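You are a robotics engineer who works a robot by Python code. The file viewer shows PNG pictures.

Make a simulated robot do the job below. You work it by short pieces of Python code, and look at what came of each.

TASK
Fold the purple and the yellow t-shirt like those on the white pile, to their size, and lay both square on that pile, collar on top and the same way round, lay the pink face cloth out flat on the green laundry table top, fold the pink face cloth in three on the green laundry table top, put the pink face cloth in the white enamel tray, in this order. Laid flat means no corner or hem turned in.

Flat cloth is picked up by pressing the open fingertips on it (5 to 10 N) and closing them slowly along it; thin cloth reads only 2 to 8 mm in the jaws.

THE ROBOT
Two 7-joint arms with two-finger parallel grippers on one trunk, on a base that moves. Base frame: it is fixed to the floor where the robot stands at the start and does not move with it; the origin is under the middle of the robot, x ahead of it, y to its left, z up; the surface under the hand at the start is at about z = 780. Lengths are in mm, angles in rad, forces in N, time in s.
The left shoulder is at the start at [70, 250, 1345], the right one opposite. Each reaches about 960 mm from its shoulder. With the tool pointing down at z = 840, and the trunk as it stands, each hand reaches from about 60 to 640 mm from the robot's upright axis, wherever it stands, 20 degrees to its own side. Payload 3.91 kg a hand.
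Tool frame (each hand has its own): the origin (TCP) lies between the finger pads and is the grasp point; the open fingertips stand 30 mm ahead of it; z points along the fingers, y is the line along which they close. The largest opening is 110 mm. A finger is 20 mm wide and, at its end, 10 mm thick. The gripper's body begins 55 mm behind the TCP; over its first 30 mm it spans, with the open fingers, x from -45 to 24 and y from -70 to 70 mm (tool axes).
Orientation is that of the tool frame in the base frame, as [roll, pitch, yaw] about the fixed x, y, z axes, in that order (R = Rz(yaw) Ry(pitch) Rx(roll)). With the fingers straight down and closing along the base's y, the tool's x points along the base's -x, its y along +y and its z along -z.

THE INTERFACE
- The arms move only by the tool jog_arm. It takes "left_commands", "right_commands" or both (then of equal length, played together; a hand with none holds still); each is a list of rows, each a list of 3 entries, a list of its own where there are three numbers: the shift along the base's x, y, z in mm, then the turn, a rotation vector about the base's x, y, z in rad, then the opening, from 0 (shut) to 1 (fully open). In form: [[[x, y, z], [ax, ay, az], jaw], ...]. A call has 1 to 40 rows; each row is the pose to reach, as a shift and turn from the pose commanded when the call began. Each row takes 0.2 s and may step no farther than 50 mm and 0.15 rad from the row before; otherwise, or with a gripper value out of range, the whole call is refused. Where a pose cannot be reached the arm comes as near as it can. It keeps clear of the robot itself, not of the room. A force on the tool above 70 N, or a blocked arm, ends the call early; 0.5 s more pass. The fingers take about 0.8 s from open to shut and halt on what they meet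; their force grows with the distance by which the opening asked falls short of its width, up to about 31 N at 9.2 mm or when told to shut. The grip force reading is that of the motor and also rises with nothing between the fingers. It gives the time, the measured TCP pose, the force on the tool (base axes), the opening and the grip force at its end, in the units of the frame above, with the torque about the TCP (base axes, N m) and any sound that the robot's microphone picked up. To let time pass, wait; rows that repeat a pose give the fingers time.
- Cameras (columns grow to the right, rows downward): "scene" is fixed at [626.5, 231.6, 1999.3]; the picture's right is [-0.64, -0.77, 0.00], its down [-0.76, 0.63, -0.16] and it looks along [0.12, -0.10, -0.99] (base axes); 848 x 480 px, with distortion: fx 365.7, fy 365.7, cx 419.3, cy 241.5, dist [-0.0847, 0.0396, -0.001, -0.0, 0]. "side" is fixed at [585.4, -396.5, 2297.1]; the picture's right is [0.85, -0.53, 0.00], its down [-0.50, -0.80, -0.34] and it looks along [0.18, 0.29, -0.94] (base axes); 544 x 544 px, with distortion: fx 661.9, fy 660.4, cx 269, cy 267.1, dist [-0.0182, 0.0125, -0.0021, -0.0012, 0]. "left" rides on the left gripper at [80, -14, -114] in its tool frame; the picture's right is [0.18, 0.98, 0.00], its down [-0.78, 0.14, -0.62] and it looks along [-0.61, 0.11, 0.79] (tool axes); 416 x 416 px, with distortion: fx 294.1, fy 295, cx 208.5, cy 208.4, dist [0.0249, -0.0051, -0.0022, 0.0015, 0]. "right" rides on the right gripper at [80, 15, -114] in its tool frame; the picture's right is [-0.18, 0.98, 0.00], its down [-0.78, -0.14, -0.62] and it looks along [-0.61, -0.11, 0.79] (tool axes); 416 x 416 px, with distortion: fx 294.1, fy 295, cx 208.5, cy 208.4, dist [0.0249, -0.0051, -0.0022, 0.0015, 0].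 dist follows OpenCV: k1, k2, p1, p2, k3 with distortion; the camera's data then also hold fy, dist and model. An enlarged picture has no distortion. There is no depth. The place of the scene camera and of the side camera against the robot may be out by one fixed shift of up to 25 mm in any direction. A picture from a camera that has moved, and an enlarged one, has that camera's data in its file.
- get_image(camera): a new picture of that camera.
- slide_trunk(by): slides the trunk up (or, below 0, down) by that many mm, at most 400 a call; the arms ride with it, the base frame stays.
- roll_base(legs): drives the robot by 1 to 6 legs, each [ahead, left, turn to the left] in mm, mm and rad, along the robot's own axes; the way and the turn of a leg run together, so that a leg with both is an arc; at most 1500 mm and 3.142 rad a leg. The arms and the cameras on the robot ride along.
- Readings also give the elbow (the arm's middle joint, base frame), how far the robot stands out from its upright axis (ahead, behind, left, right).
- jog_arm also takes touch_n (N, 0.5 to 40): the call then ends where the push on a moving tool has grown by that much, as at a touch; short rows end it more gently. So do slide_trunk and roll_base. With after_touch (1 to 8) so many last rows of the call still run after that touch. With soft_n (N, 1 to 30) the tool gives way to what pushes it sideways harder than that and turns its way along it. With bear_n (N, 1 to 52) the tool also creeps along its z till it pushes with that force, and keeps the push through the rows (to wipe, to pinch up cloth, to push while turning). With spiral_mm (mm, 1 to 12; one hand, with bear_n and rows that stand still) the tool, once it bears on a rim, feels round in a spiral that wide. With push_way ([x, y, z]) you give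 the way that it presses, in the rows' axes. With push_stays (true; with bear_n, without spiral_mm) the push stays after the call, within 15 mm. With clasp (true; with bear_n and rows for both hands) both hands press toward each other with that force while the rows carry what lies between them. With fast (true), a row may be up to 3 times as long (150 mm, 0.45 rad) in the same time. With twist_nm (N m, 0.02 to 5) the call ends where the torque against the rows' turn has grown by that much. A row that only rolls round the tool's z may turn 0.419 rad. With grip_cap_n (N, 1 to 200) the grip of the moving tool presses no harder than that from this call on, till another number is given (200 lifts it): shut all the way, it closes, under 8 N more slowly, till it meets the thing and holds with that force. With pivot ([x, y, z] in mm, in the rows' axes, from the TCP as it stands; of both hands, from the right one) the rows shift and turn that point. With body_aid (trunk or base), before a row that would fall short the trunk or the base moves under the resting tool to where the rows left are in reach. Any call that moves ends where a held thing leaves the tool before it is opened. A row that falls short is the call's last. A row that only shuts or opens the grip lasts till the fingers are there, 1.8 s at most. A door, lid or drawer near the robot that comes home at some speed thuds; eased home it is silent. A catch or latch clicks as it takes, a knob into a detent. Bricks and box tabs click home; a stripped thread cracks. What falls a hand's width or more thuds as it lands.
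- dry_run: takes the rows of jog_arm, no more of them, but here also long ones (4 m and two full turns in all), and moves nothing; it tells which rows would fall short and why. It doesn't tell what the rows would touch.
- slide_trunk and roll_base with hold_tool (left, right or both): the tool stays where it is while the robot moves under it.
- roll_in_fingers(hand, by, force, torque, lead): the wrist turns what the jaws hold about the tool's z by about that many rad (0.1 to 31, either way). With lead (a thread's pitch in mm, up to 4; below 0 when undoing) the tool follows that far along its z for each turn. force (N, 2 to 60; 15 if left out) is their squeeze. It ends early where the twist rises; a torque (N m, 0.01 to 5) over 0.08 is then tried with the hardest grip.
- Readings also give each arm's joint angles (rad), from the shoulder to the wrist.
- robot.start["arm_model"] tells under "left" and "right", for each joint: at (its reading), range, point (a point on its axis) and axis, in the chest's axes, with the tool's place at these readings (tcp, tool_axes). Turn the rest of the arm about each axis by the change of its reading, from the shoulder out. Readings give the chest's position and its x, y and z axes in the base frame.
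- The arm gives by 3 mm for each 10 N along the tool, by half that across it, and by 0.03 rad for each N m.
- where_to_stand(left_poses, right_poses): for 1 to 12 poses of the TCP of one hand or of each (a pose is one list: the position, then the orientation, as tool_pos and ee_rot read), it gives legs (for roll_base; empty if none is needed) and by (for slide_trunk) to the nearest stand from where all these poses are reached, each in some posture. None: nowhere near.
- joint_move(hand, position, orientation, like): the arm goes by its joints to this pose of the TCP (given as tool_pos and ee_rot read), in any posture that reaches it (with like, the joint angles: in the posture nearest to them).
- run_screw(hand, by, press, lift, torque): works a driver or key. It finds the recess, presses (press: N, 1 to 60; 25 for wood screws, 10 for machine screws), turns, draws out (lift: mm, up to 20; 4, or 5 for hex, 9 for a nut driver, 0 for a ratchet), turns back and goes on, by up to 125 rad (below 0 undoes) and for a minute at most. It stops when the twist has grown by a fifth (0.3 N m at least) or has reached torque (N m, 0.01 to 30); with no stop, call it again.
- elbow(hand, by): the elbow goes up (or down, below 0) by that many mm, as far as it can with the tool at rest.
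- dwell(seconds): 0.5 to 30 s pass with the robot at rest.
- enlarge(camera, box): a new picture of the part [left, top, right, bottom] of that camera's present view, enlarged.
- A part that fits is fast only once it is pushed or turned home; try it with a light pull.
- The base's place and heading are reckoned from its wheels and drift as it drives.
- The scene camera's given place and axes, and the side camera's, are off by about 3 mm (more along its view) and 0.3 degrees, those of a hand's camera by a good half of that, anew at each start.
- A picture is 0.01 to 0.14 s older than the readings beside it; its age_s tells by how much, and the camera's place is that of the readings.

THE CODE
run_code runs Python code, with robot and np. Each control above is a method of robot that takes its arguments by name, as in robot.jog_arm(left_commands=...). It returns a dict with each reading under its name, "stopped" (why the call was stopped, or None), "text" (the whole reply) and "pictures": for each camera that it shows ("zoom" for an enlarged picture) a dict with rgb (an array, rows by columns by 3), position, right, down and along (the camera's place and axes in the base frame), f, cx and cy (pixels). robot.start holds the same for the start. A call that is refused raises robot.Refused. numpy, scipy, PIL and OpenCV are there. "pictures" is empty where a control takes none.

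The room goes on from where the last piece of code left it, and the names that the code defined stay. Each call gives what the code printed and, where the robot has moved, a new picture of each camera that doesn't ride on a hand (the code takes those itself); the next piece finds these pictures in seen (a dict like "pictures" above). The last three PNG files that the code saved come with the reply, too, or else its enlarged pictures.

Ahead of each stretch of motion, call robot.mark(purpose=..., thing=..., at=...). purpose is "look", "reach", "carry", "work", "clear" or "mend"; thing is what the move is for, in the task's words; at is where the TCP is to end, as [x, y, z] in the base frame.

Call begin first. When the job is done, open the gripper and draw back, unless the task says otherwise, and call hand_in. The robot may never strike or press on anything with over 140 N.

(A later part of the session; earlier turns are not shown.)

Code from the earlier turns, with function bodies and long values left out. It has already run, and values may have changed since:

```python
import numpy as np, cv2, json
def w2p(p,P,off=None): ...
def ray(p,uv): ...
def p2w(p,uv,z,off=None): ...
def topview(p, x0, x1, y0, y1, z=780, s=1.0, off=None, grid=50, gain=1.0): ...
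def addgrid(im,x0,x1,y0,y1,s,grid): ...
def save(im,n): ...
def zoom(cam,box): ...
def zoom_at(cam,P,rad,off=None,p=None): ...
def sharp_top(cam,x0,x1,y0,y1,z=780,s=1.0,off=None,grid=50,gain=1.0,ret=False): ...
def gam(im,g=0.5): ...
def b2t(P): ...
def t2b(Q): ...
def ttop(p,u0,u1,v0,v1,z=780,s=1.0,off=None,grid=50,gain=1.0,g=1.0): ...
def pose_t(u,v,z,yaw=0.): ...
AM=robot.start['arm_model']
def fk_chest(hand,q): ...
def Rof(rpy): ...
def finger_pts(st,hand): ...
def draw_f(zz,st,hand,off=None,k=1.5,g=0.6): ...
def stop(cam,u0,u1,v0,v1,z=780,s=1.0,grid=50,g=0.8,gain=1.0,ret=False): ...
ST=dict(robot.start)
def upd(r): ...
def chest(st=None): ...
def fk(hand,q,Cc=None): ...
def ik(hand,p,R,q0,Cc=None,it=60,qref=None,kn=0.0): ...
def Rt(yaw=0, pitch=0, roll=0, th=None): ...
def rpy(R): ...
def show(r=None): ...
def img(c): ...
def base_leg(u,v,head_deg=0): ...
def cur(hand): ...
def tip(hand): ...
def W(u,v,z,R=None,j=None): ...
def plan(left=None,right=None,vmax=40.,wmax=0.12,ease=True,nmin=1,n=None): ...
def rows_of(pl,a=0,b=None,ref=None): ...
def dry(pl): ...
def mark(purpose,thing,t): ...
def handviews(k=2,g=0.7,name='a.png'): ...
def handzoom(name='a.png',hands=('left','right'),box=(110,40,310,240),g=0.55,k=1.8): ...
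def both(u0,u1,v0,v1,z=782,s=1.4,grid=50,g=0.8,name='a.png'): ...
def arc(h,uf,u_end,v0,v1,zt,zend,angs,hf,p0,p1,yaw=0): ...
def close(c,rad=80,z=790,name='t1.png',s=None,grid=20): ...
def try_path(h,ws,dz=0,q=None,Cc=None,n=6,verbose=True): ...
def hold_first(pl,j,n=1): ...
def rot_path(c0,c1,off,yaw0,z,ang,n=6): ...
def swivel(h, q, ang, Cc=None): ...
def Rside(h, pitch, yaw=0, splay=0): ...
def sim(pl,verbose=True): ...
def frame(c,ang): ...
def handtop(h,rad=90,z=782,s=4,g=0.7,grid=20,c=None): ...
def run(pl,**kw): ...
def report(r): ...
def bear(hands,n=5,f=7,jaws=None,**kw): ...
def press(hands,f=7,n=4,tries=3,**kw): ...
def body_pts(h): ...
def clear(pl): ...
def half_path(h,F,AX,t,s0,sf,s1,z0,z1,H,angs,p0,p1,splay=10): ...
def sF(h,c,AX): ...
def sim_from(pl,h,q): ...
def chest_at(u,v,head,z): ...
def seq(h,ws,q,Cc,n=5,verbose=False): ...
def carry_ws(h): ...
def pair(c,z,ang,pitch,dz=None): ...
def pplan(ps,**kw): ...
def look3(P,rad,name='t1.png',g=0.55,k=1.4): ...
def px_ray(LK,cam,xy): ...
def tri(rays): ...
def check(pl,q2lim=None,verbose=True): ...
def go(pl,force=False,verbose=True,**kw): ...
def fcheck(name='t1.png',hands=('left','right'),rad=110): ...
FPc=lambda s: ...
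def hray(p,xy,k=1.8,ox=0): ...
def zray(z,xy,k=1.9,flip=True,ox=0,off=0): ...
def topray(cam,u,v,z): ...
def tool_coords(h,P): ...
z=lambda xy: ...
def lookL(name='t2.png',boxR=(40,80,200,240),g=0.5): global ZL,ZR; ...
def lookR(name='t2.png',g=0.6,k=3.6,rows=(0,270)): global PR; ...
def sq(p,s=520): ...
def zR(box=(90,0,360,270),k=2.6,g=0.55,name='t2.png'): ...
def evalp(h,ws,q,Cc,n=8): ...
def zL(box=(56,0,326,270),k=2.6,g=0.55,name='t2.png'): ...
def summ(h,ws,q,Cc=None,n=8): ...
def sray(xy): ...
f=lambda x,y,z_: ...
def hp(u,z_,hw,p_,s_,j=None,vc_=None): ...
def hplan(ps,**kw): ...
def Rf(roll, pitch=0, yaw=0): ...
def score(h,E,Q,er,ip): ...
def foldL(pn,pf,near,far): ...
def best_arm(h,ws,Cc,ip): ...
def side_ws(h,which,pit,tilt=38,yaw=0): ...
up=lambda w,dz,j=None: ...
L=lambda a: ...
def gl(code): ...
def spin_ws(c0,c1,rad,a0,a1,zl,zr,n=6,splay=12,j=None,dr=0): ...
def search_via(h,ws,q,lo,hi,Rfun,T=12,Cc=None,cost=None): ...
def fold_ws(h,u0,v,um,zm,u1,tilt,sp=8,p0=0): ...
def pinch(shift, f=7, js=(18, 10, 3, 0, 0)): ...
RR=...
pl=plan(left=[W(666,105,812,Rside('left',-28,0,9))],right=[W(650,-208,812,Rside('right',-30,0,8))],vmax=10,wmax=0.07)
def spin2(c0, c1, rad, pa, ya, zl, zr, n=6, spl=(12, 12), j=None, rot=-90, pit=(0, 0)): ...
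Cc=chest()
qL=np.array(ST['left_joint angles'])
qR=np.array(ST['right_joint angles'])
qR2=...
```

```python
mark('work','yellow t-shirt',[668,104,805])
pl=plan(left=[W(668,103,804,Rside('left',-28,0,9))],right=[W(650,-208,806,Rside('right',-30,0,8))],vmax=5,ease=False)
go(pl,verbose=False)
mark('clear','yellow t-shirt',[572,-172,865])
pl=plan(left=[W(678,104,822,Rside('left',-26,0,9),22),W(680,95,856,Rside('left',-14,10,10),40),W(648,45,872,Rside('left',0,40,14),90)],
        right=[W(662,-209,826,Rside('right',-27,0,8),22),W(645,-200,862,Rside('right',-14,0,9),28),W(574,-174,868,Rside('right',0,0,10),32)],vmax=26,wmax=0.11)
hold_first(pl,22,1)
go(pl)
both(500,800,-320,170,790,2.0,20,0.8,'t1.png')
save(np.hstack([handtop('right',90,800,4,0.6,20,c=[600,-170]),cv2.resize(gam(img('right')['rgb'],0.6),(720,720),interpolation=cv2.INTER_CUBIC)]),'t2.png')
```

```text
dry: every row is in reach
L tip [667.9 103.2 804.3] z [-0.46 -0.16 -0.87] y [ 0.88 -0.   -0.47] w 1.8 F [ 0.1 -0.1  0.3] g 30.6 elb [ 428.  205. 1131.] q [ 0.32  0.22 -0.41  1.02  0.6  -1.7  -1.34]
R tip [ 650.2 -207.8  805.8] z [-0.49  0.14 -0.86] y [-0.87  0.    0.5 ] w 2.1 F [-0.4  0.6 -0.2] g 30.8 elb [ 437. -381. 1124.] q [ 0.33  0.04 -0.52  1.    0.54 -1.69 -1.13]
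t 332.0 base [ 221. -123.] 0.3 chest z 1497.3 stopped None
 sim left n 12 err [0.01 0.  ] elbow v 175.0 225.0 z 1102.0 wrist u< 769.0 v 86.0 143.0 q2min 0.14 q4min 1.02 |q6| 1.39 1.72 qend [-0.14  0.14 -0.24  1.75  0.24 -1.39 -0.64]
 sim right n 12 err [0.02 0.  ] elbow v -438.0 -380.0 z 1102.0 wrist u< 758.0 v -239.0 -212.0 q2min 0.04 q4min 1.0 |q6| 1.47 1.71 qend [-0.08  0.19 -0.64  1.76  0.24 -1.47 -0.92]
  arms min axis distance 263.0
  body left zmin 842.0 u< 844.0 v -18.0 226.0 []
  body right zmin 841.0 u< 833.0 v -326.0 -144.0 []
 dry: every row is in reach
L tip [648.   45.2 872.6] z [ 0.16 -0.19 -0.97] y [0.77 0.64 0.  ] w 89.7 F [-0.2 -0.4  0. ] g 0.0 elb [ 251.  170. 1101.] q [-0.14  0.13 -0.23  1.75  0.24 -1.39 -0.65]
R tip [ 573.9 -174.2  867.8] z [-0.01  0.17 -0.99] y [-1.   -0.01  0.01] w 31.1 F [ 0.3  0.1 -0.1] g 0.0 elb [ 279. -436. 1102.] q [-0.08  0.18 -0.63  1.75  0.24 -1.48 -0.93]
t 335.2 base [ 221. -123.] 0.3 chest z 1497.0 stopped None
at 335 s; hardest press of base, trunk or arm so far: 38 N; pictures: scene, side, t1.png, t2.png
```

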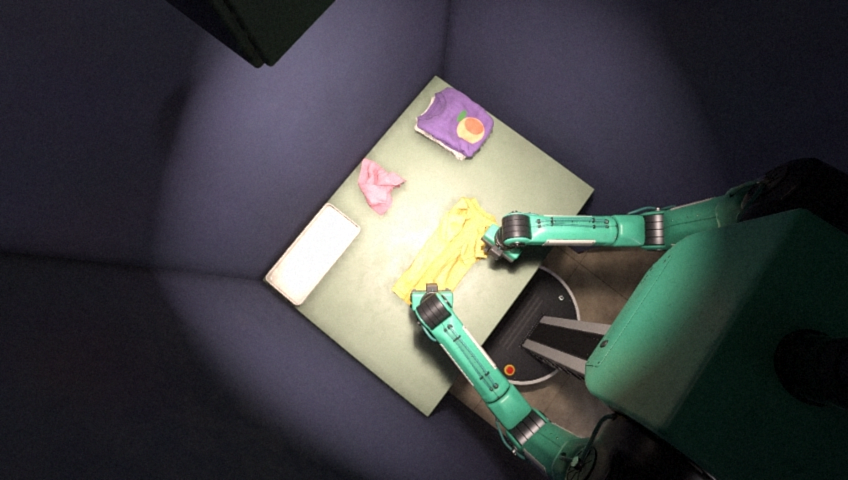

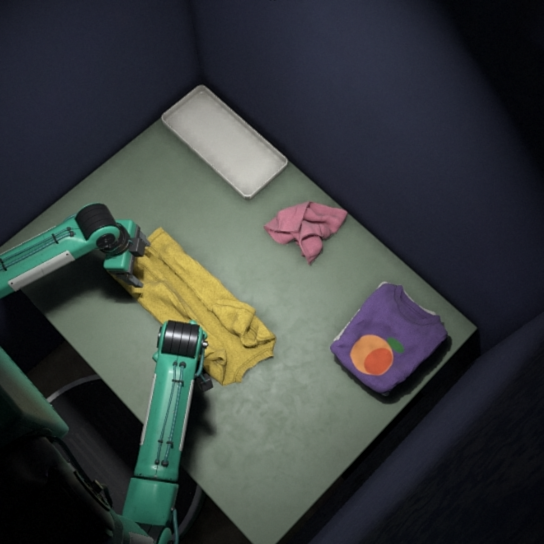

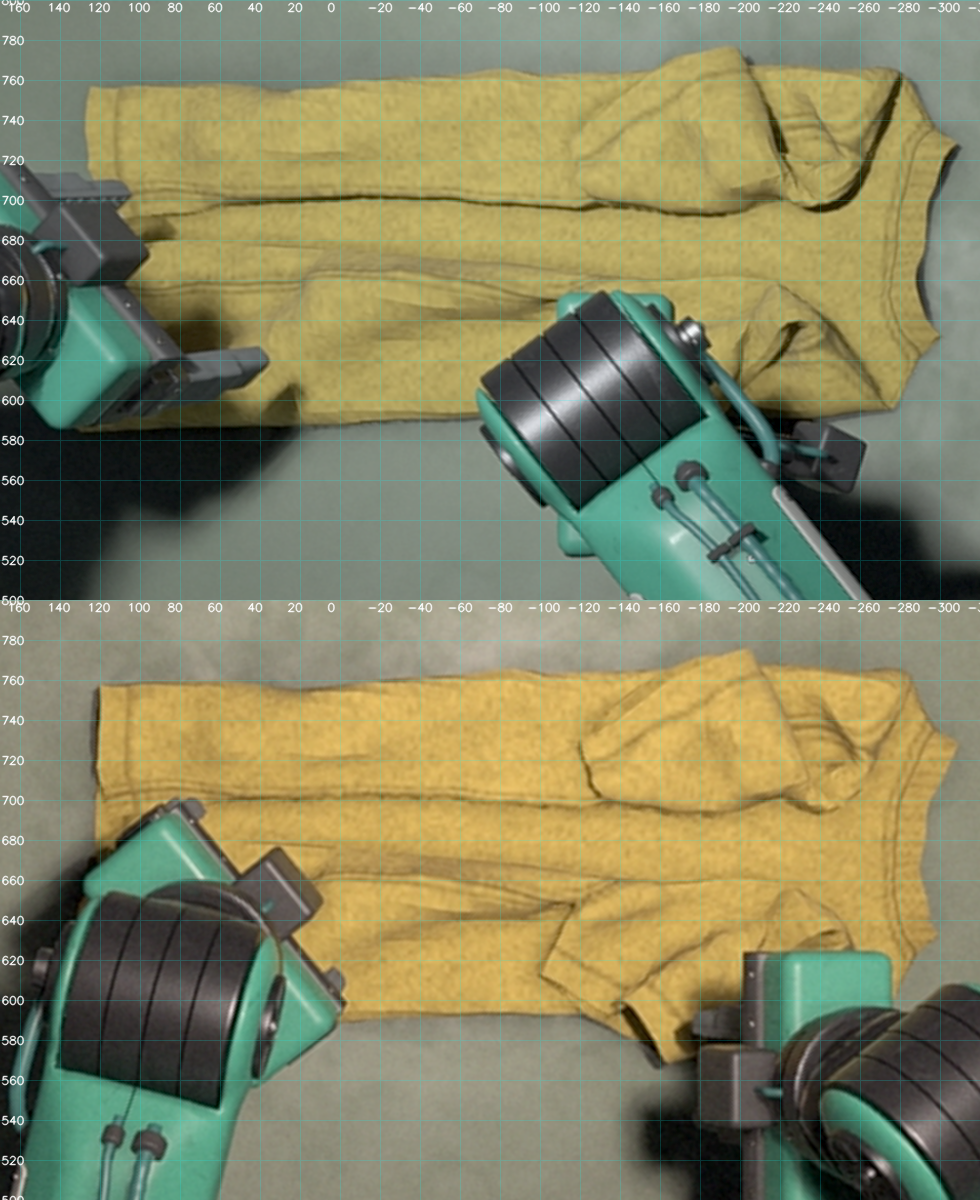

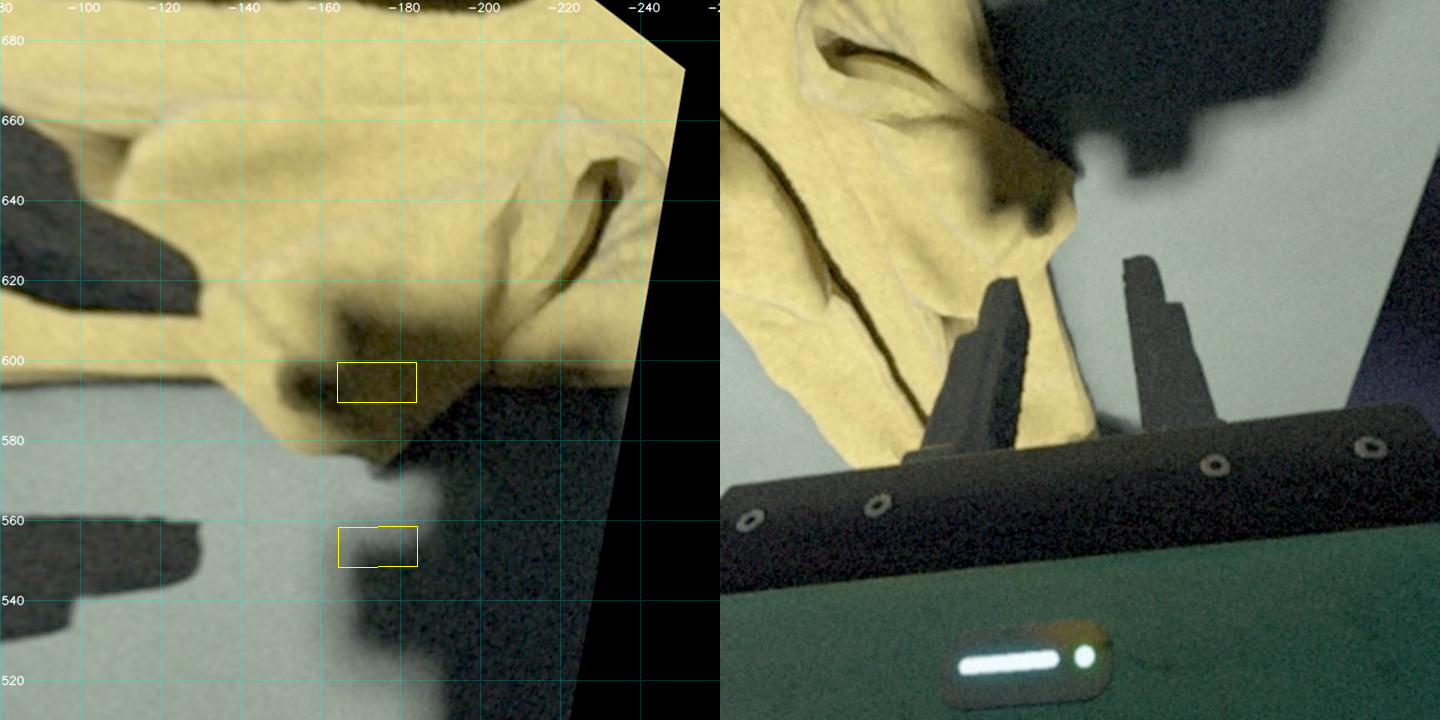

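```python
LK=look3([590,-165,800],70,'t1.png')
zr=zR(box=(90,20,290,220),k=2.2,name='t2.png')
```

```text
at 335 s; hardest press of base, trunk or arm so far: 38 N; pictures: t1.png, t2.png
```

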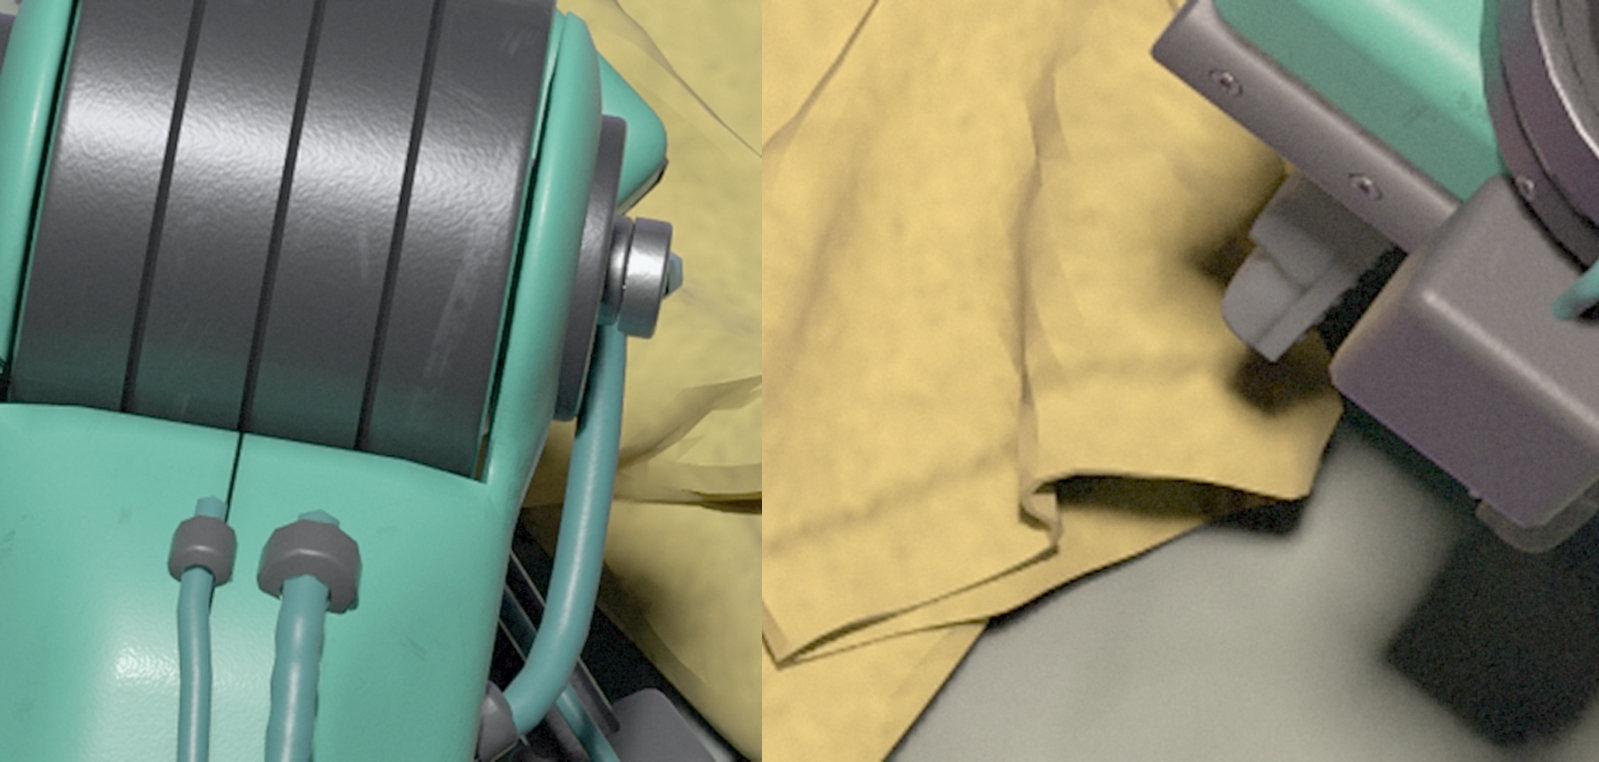

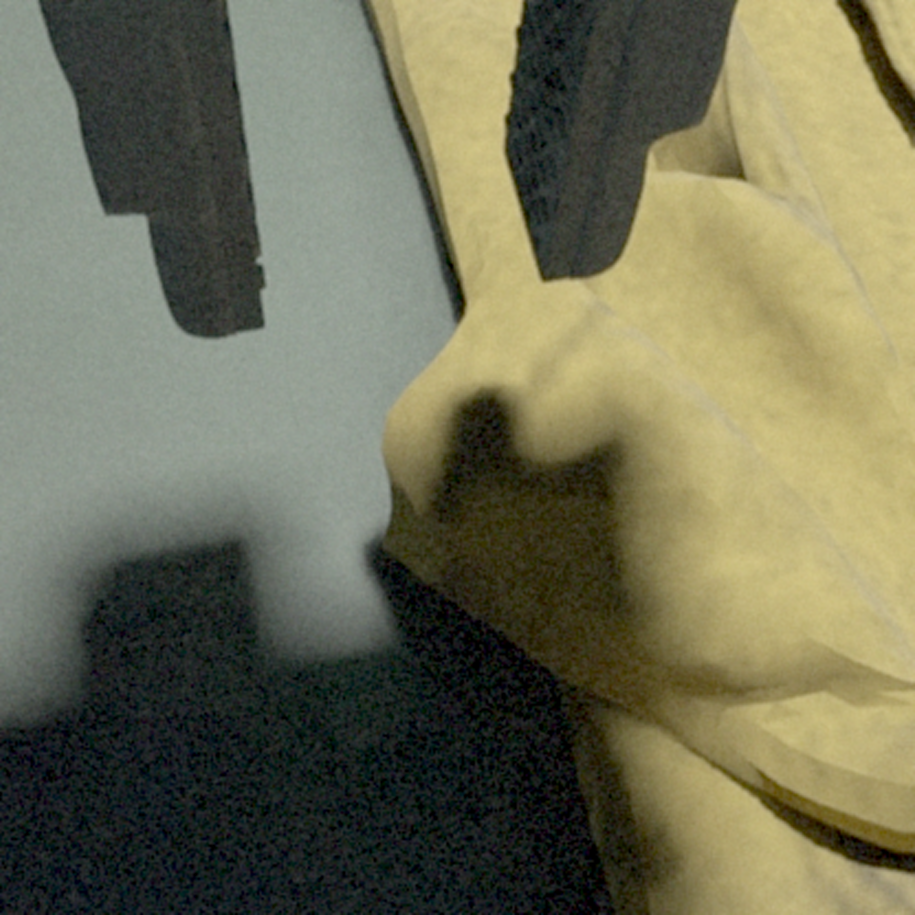

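```python
for a,b in (((1303,497),(384,440)),((1340,410),(388,548)),((1305,495),(388,548))):
    print(tri([px_ray(LK,'scene',a),zray(zr,b,2.2,off=t2b([0,5,0]))]))
def atz(r,z):
    o,d=r; return b2t(o+d*(z-o[2])/d[2]).round(1)
for z in (785,795,805,815):
    print(z,atz(px_ray(LK,'scene',(1303,497)),z),atz(px_ray(LK,'scene',(1340,410)),z),atz(px_ray(LK,'scene',(1035,485)),z),'|',atz(zray(zr,(384,440),2.2),z),atz(zray(zr,(388,548),2.2),z))
```

```text
(array([ 572.5, -159.1,  813.9]), np.float64(2.9))
(array([ 572.9, -173.3,  806.8]), np.float64(0.5))
(array([ 571.1, -164.4,  790.7]), np.float64(3.3))
785 [ 567.5 -164.5  785. ] [ 570.8 -177.9  785. ] [ 598.7 -142.2  785. ] | [ 577.7 -147.   785. ] [ 574.8 -167.1  785. ]
795 [ 568.2 -162.5  795. ] [ 571.5 -175.8  795. ] [ 599.2 -140.3  795. ] | [ 576.9 -153.2  795. ] [ 574.1 -172.3  795. ]
805 [ 569.  -160.4  805. ] [ 572.2 -173.6  805. ] [ 599.7 -138.4  805. ] | [ 576.1 -159.3  805. ] [ 573.5 -177.5  805. ]
815 [ 569.7 -158.4  815. ] [ 573.  -171.5  815. ] [ 600.2 -136.6  815. ] | [ 575.3 -165.5  815. ] [ 572.8 -182.7  815. ]
at 335 s; hardest press of base, trunk or arm so far: 38 N; pictures: none, as the robot has not moved
```

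```python
mark('reach','yellow t-shirt',[581,-168,803])
Rg=Rside('right',33,0,8)
pl=plan(right=[W(560,-171,842,Rside('right',26,0,8),30),W(569,-170,821,Rg,30),W(581,-168,803,Rg,30)],vmax=18,wmax=0.12)
go(pl)
zr=zR(box=(120,40,300,220),k=2.0,name='t2.png')
LK=look3([590,-165,800],70,'t1.png')
```

```text
sim right n 8 err [0.02 0.  ] elbow v -454.0 -437.0 z 1103.0 wrist u< 556.0 v -210.0 -198.0 q2min 0.19 q4min 1.6 |q6| 0.79 1.43 qend [-0.26  0.19 -0.71  1.6  -0.42 -0.79 -0.66]
  body right zmin 833.0 u< 636.0 v -295.0 -135.0 []
 dry: every row is in reach
L tip [647.7  44.9 872.2] z [ 0.16 -0.19 -0.97] y [0.77 0.64 0.  ] w 89.7 F [-0.4 -0.3  0.3] g 0.0 elb [ 251.  170. 1101.] q [-0.14  0.13 -0.23  1.75  0.24 -1.39 -0.65]
R tip [ 580.6 -168.1  803.4] z [ 0.54  0.14 -0.83] y [-0.84  0.   -0.54] w 31.1 F [0.4 0.5 0.5] g 0.0 elb [ 205. -437. 1111.] q [-0.26  0.18 -0.71  1.6  -0.42 -0.78 -0.66]
t 337.3 base [ 221. -123.] 0.3 chest z 1496.9 stopped None
at 337 s; hardest press of base, trunk or arm so far: 38 N; pictures: scene, side, t2.png, t1.png
```

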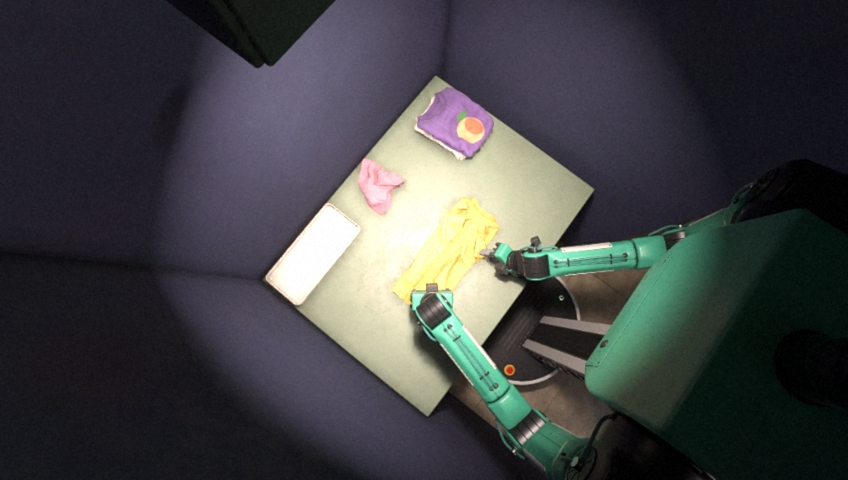

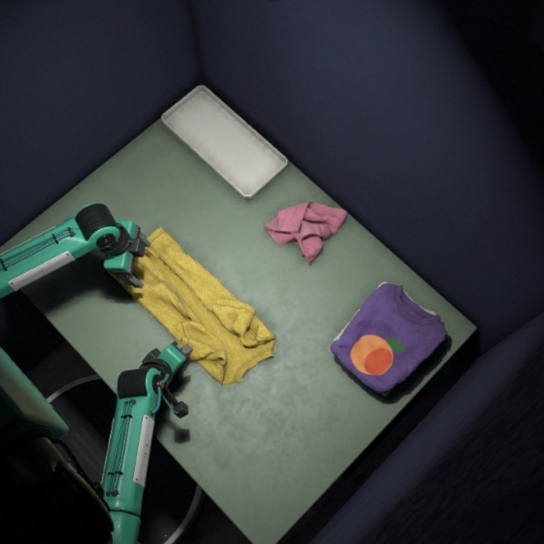

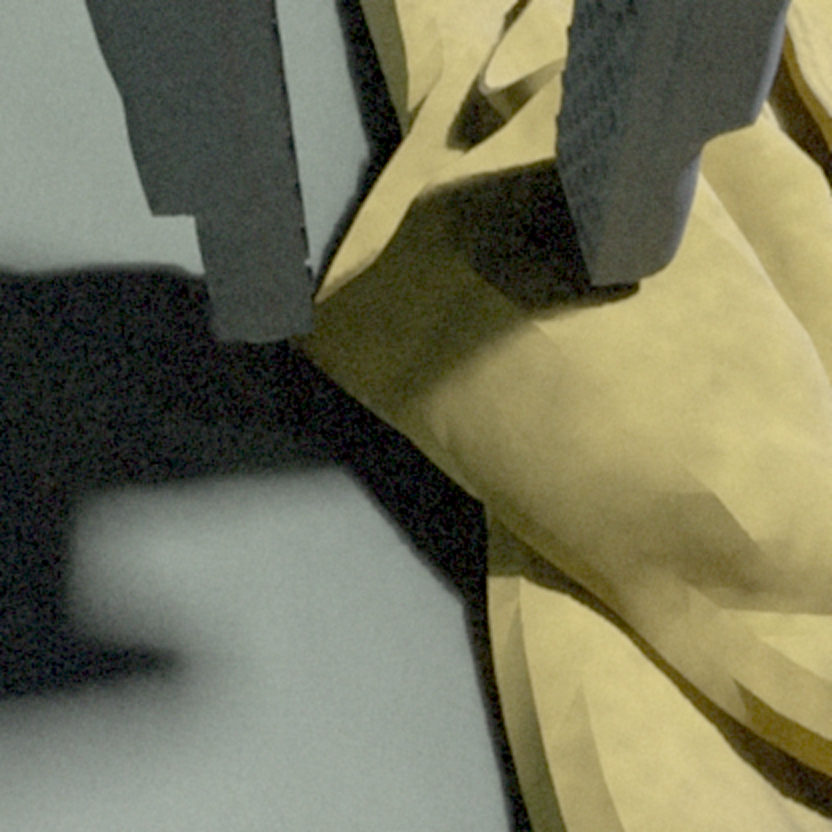

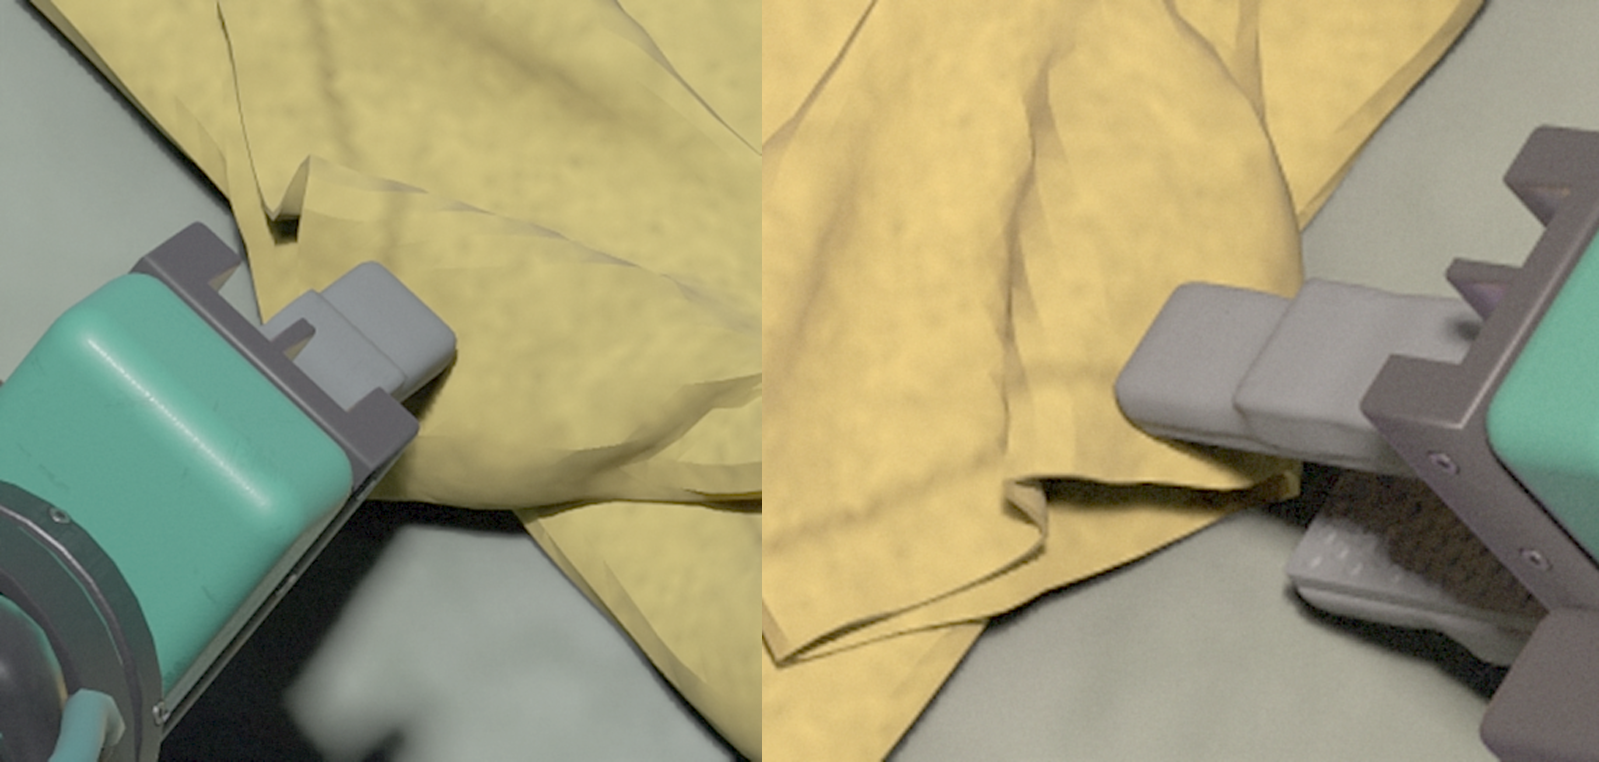

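```python
pl=plan(right=[W(583,-172,800,Rg,28),W(584,-172,800,Rg,12),W(584,-172,800,Rg,0)],vmax=4,ease=False,n=5)
go(pl,verbose=False)
zr=zR(box=(120,40,300,220),k=2.0,name='t2.png')
if ST['right_width']>0.8:
    mark('work','yellow t-shirt',[625,-168,838])
    pl=plan(right=[W(590,-171,822,Rside('right',20,0,8)),W(622,-168,840,Rside('right',-2,0,8))],vmax=14,wmax=0.12)
    go(pl,verbose=False)
both(500,800,-320,-20,790,2.6,20,0.8,'t1.png')
zr=zR(box=(90,0,330,240),k=2.0,name='t3.png')
```

```text
dry: every row is in reach
L tip [647.8  45.1 872.1] z [ 0.16 -0.19 -0.97] y [0.77 0.64 0.  ] w 89.7 F [-0.1 -0.5  0.3] g 0.0 elb [ 251.  170. 1101.] q [-0.14  0.13 -0.23  1.75  0.24 -1.39 -0.65]
R tip [ 584.8 -171.9  799.6] z [ 0.54  0.13 -0.83] y [-0.84  0.01 -0.55] w 2.1 F [0.3 0.3 0.4] g 31.3 elb [ 206. -436. 1111.] q [-0.26  0.18 -0.7   1.58 -0.42 -0.78 -0.66]
t 339.4 base [ 221. -123.] 0.3 chest z 1496.9 stopped None
 dry: every row is in reach
L tip [647.6  45.  872.3] z [ 0.16 -0.19 -0.97] y [0.77 0.64 0.  ] w 89.7 F [-0.3 -0.3  0.2] g 0.0 elb [ 251.  170. 1101.] q [-0.14  0.13 -0.23  1.75  0.24 -1.39 -0.65]
R tip [ 621.2 -168.5  840.5] z [-0.04  0.14 -0.99] y [-1.   -0.    0.04] w 2.1 F [-0.3  0.3  0.1] g 31.2 elb [ 331. -417. 1101.] q [ 0.06  0.14 -0.64  1.55  0.28 -1.46 -0.94]
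t 341.3 base [ 221. -123.] 0.3 chest z 1496.9 stopped None
at 341 s; hardest press of base, trunk or arm so far: 38 N; pictures: scene, side, t2.png, t1.png, t3.png
```

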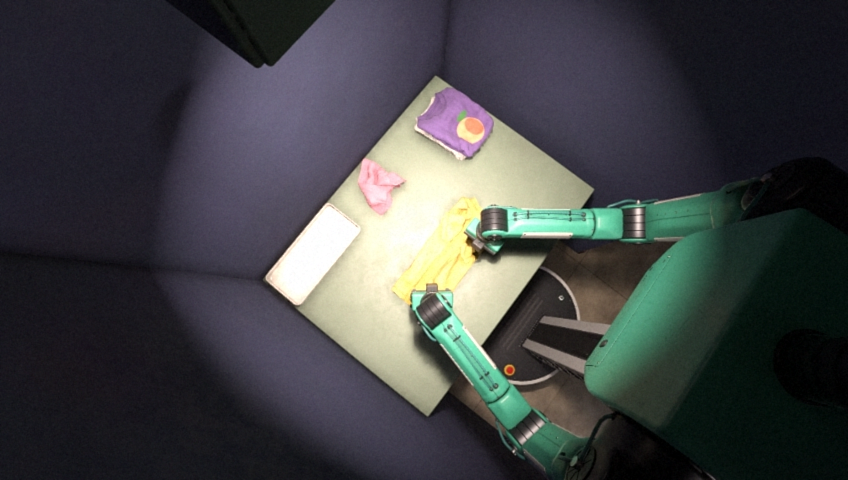

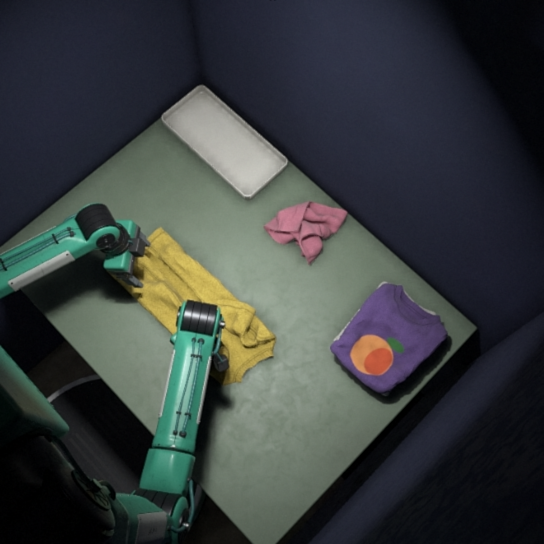

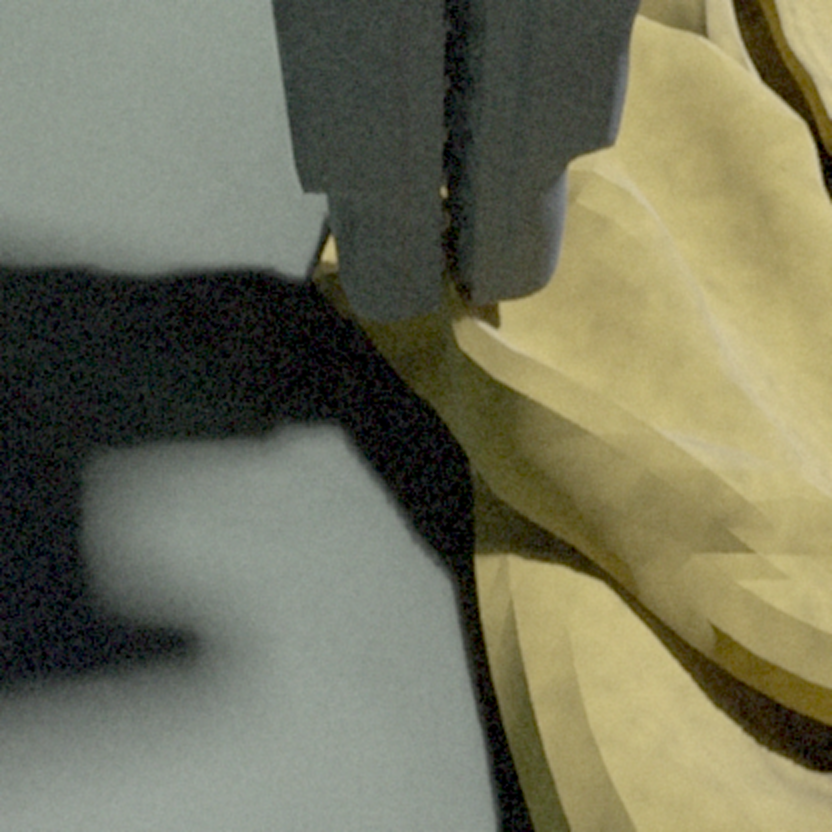

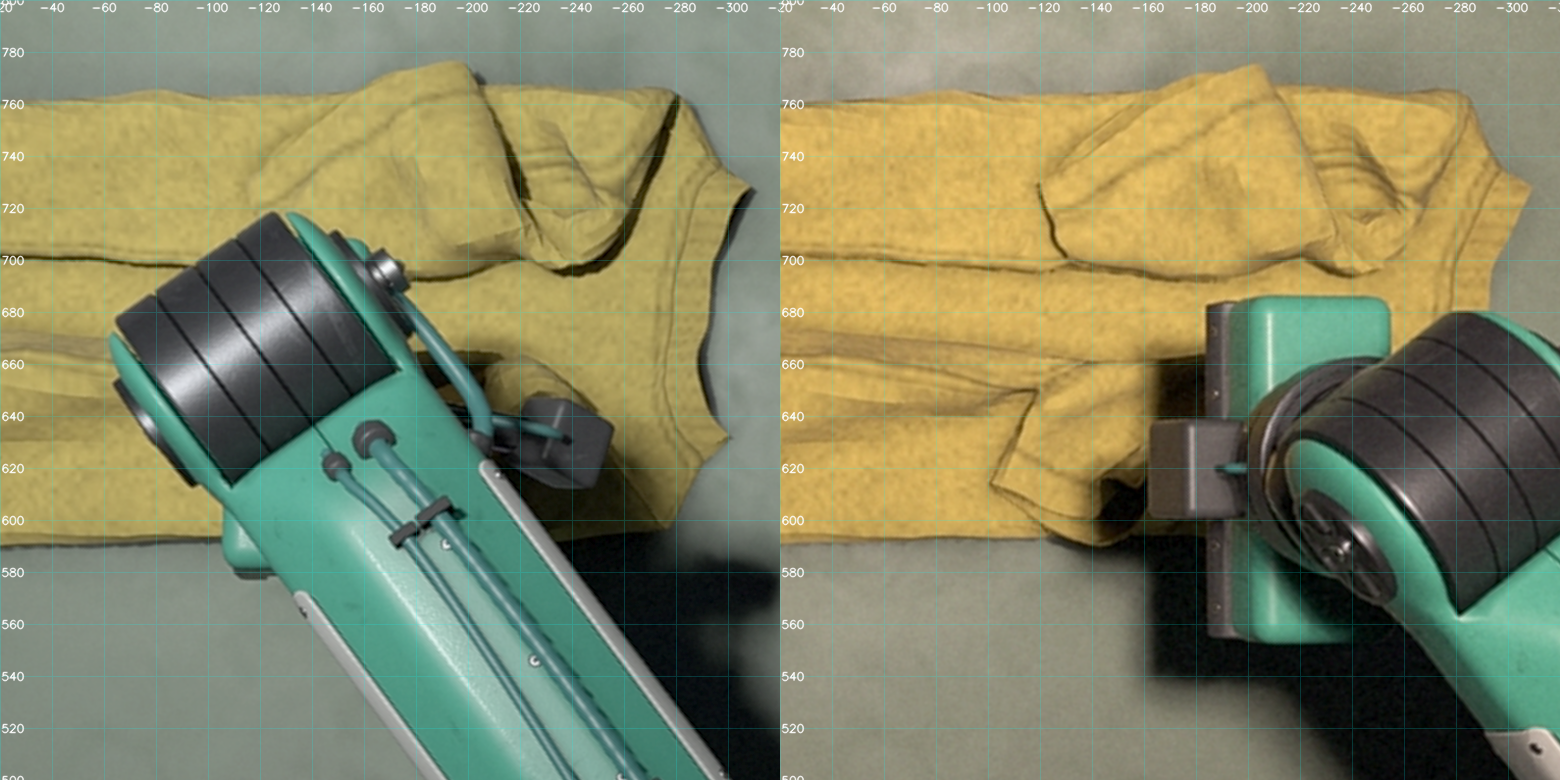

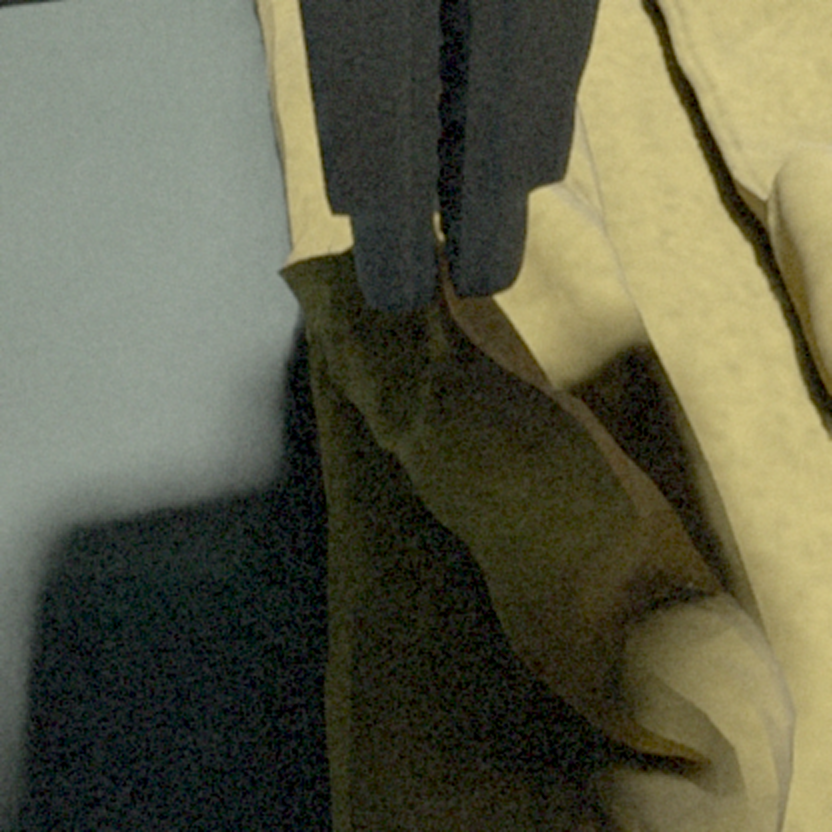

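```python
mark('work','yellow t-shirt',[695,-162,822])
pl=plan(right=[W(660,-165,843,Rside('right',-14,0,8)),W(698,-162,824,Rside('right',-26,0,8))],vmax=14,wmax=0.1)
go(pl)
both(500,800,-320,-20,795,2.6,20,0.8,'t1.png')
zr=zR(box=(90,0,350,260),k=2.0,name='t2.png')
```

```text
sim right n 8 err [0.02 0.  ] elbow v -413.0 -346.0 z 1102.0 wrist u< 790.0 v -198.0 -192.0 q2min -0.04 q4min 0.88 |q6| 1.48 1.64 qend [ 0.44 -0.04 -0.54  0.88  0.52 -1.63 -1.11]
  body right zmin 866.0 u< 864.0 v -285.0 -129.0 []
 dry: every row is in reach
L tip [647.3  45.2 872.2] z [ 0.16 -0.19 -0.97] y [0.77 0.64 0.  ] w 89.7 F [-0.5 -0.3  0. ] g 0.0 elb [ 250.  171. 1101.] q [-0.14  0.13 -0.23  1.75  0.24 -1.39 -0.65]
R tip [ 698.  -161.1  823.4] z [-0.43  0.14 -0.89] y [-0.9  -0.    0.44] w 1.8 F [-0.3  0.6 -0.1] g 30.7 elb [ 476. -348. 1143.] q [ 0.44 -0.04 -0.54  0.89  0.52 -1.63 -1.11]
t 343.5 base [ 221. -123.] 0.3 chest z 1496.9 stopped None
at 344 s; hardest press of base, trunk or arm so far: 38 N; pictures: scene, side, t1.png, t2.png
```

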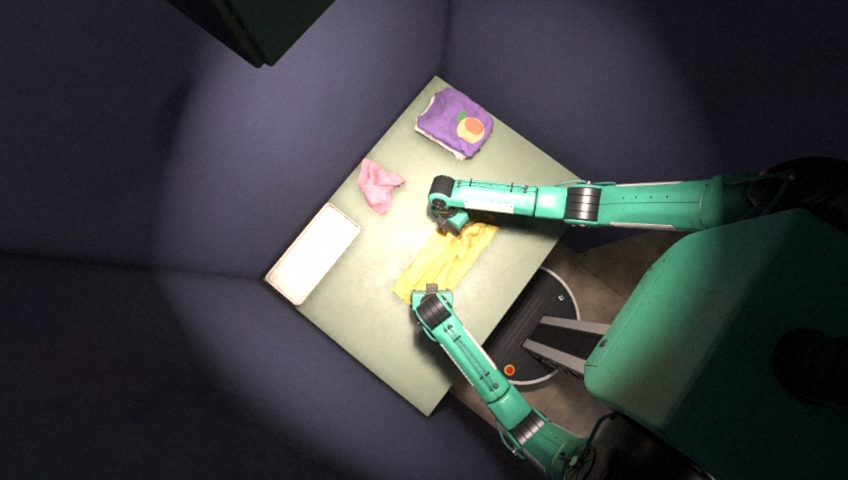

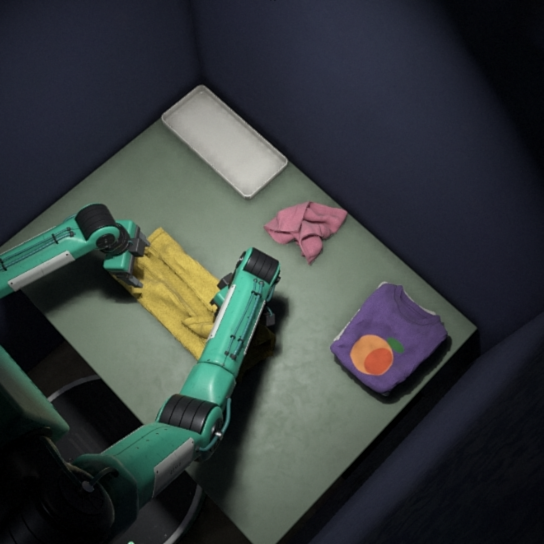

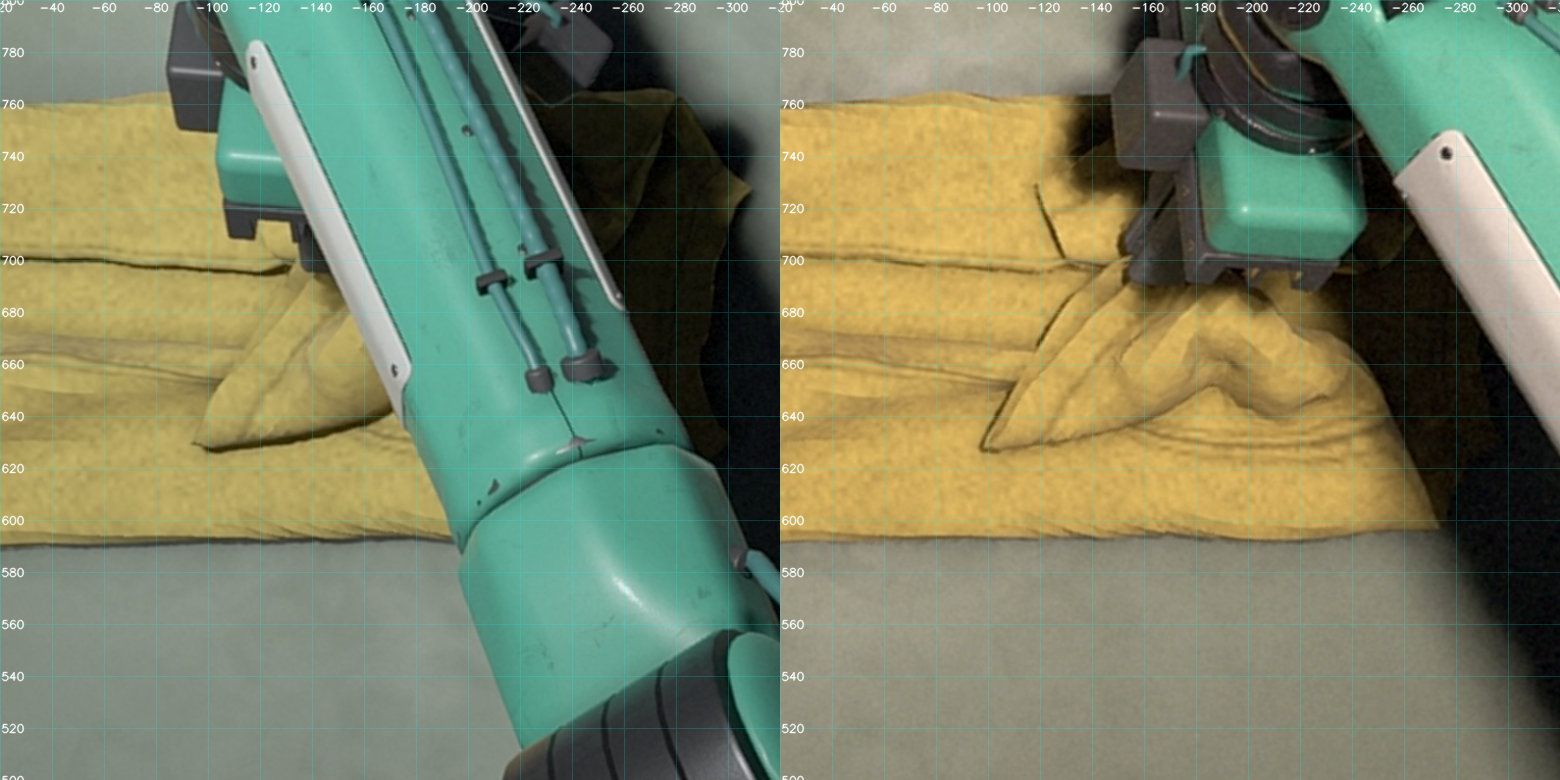

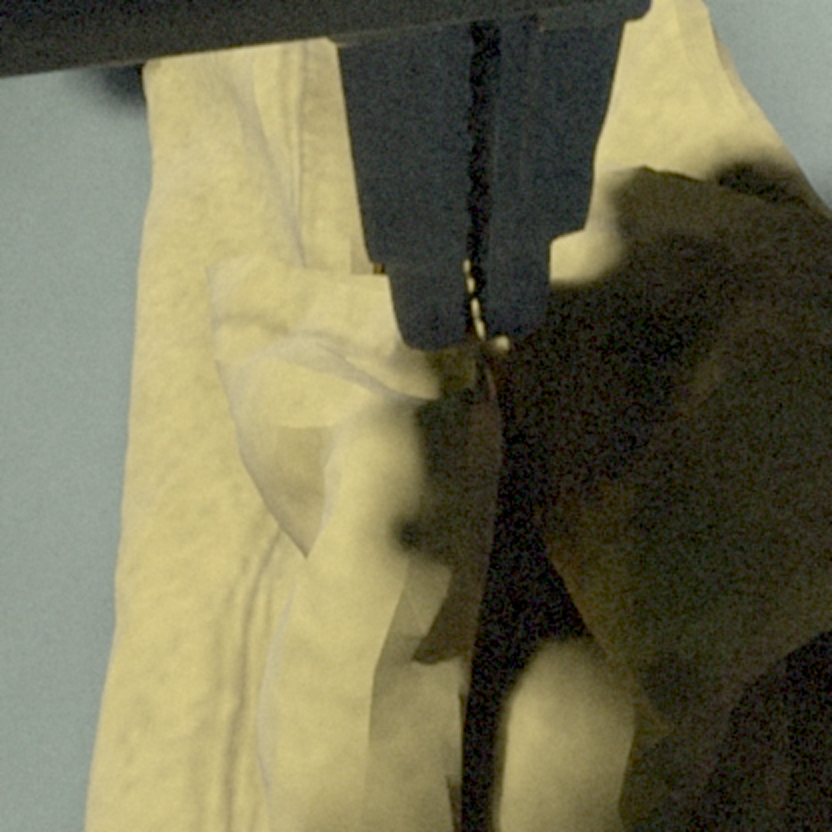

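```python
mark('work','yellow t-shirt',[714,-172,815])
pl=plan(right=[W(714,-172,816,Rside('right',-27,0,8))],vmax=7,ease=False)
go(pl,verbose=False)
mark('clear','yellow t-shirt',[708,-206,868])
pl=plan(right=[W(724,-178,838,Rside('right',-24,0,8),22),W(720,-195,866,Rside('right',-12,20,12),45),W(706,-206,872,Rside('right',0,45,15),90)],vmax=24,wmax=0.12)
hold_first(pl,22,1)
go(pl)
both(500,800,-320,170,790,2.0,20,0.8,'t1.png')
handviews(1.8,0.6,'t2.png')
```

```text
dry: every row is in reach
L tip [647.8  45.2 872.1] z [ 0.16 -0.19 -0.97] y [0.77 0.64 0.  ] w 89.7 F [-0.2 -0.1  0. ] g 0.0 elb [ 250.  171. 1101.] q [-0.14  0.13 -0.23  1.75  0.24 -1.39 -0.65]
R tip [ 714.8 -172.2  815.6] z [-0.44  0.14 -0.89] y [-0.89  0.    0.45] w 1.8 F [-0.1  0.6  0.2] g 31.1 elb [ 499. -343. 1155.] q [ 0.5  -0.05 -0.53  0.76  0.53 -1.6  -1.15]
t 344.7 base [ 221. -123.] 0.3 chest z 1496.9 stopped None
 sim right n 12 err [0.01 0.  ] elbow v -449.0 -342.0 z 1131.0 wrist u< 810.0 v -247.0 -202.0 q2min -0.05 q4min 0.76 |q6| 1.55 1.66 qend [ 0.33  0.22 -0.68  1.36  0.63 -1.55 -1.77]
  body right zmin 857.0 u< 884.0 v -323.0 -139.0 []
 dry: every row is in reach
L tip [647.8  44.9 872.2] z [ 0.16 -0.19 -0.97] y [0.77 0.64 0.  ] w 89.7 F [-0.1 -0.2  0.3] g 0.0 elb [ 250.  171. 1101.] q [-0.14  0.13 -0.23  1.75  0.24 -1.39 -0.65]
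R tip [ 704.7 -206.3  872.6] z [-0.19  0.18 -0.96] y [-0.71 -0.71  0.01] w 89.9 F [0.2 0.3 0.3] g 0.1 elb [ 435. -447. 1130.] q [ 0.33  0.22 -0.67  1.36  0.63 -1.56 -1.77]
t 348.4 base [ 221. -123.] 0.3 chest z 1497.0 stopped None
at 348 s; hardest press of base, trunk or arm so far: 38 N; pictures: scene, side, t1.png, t2.png
```

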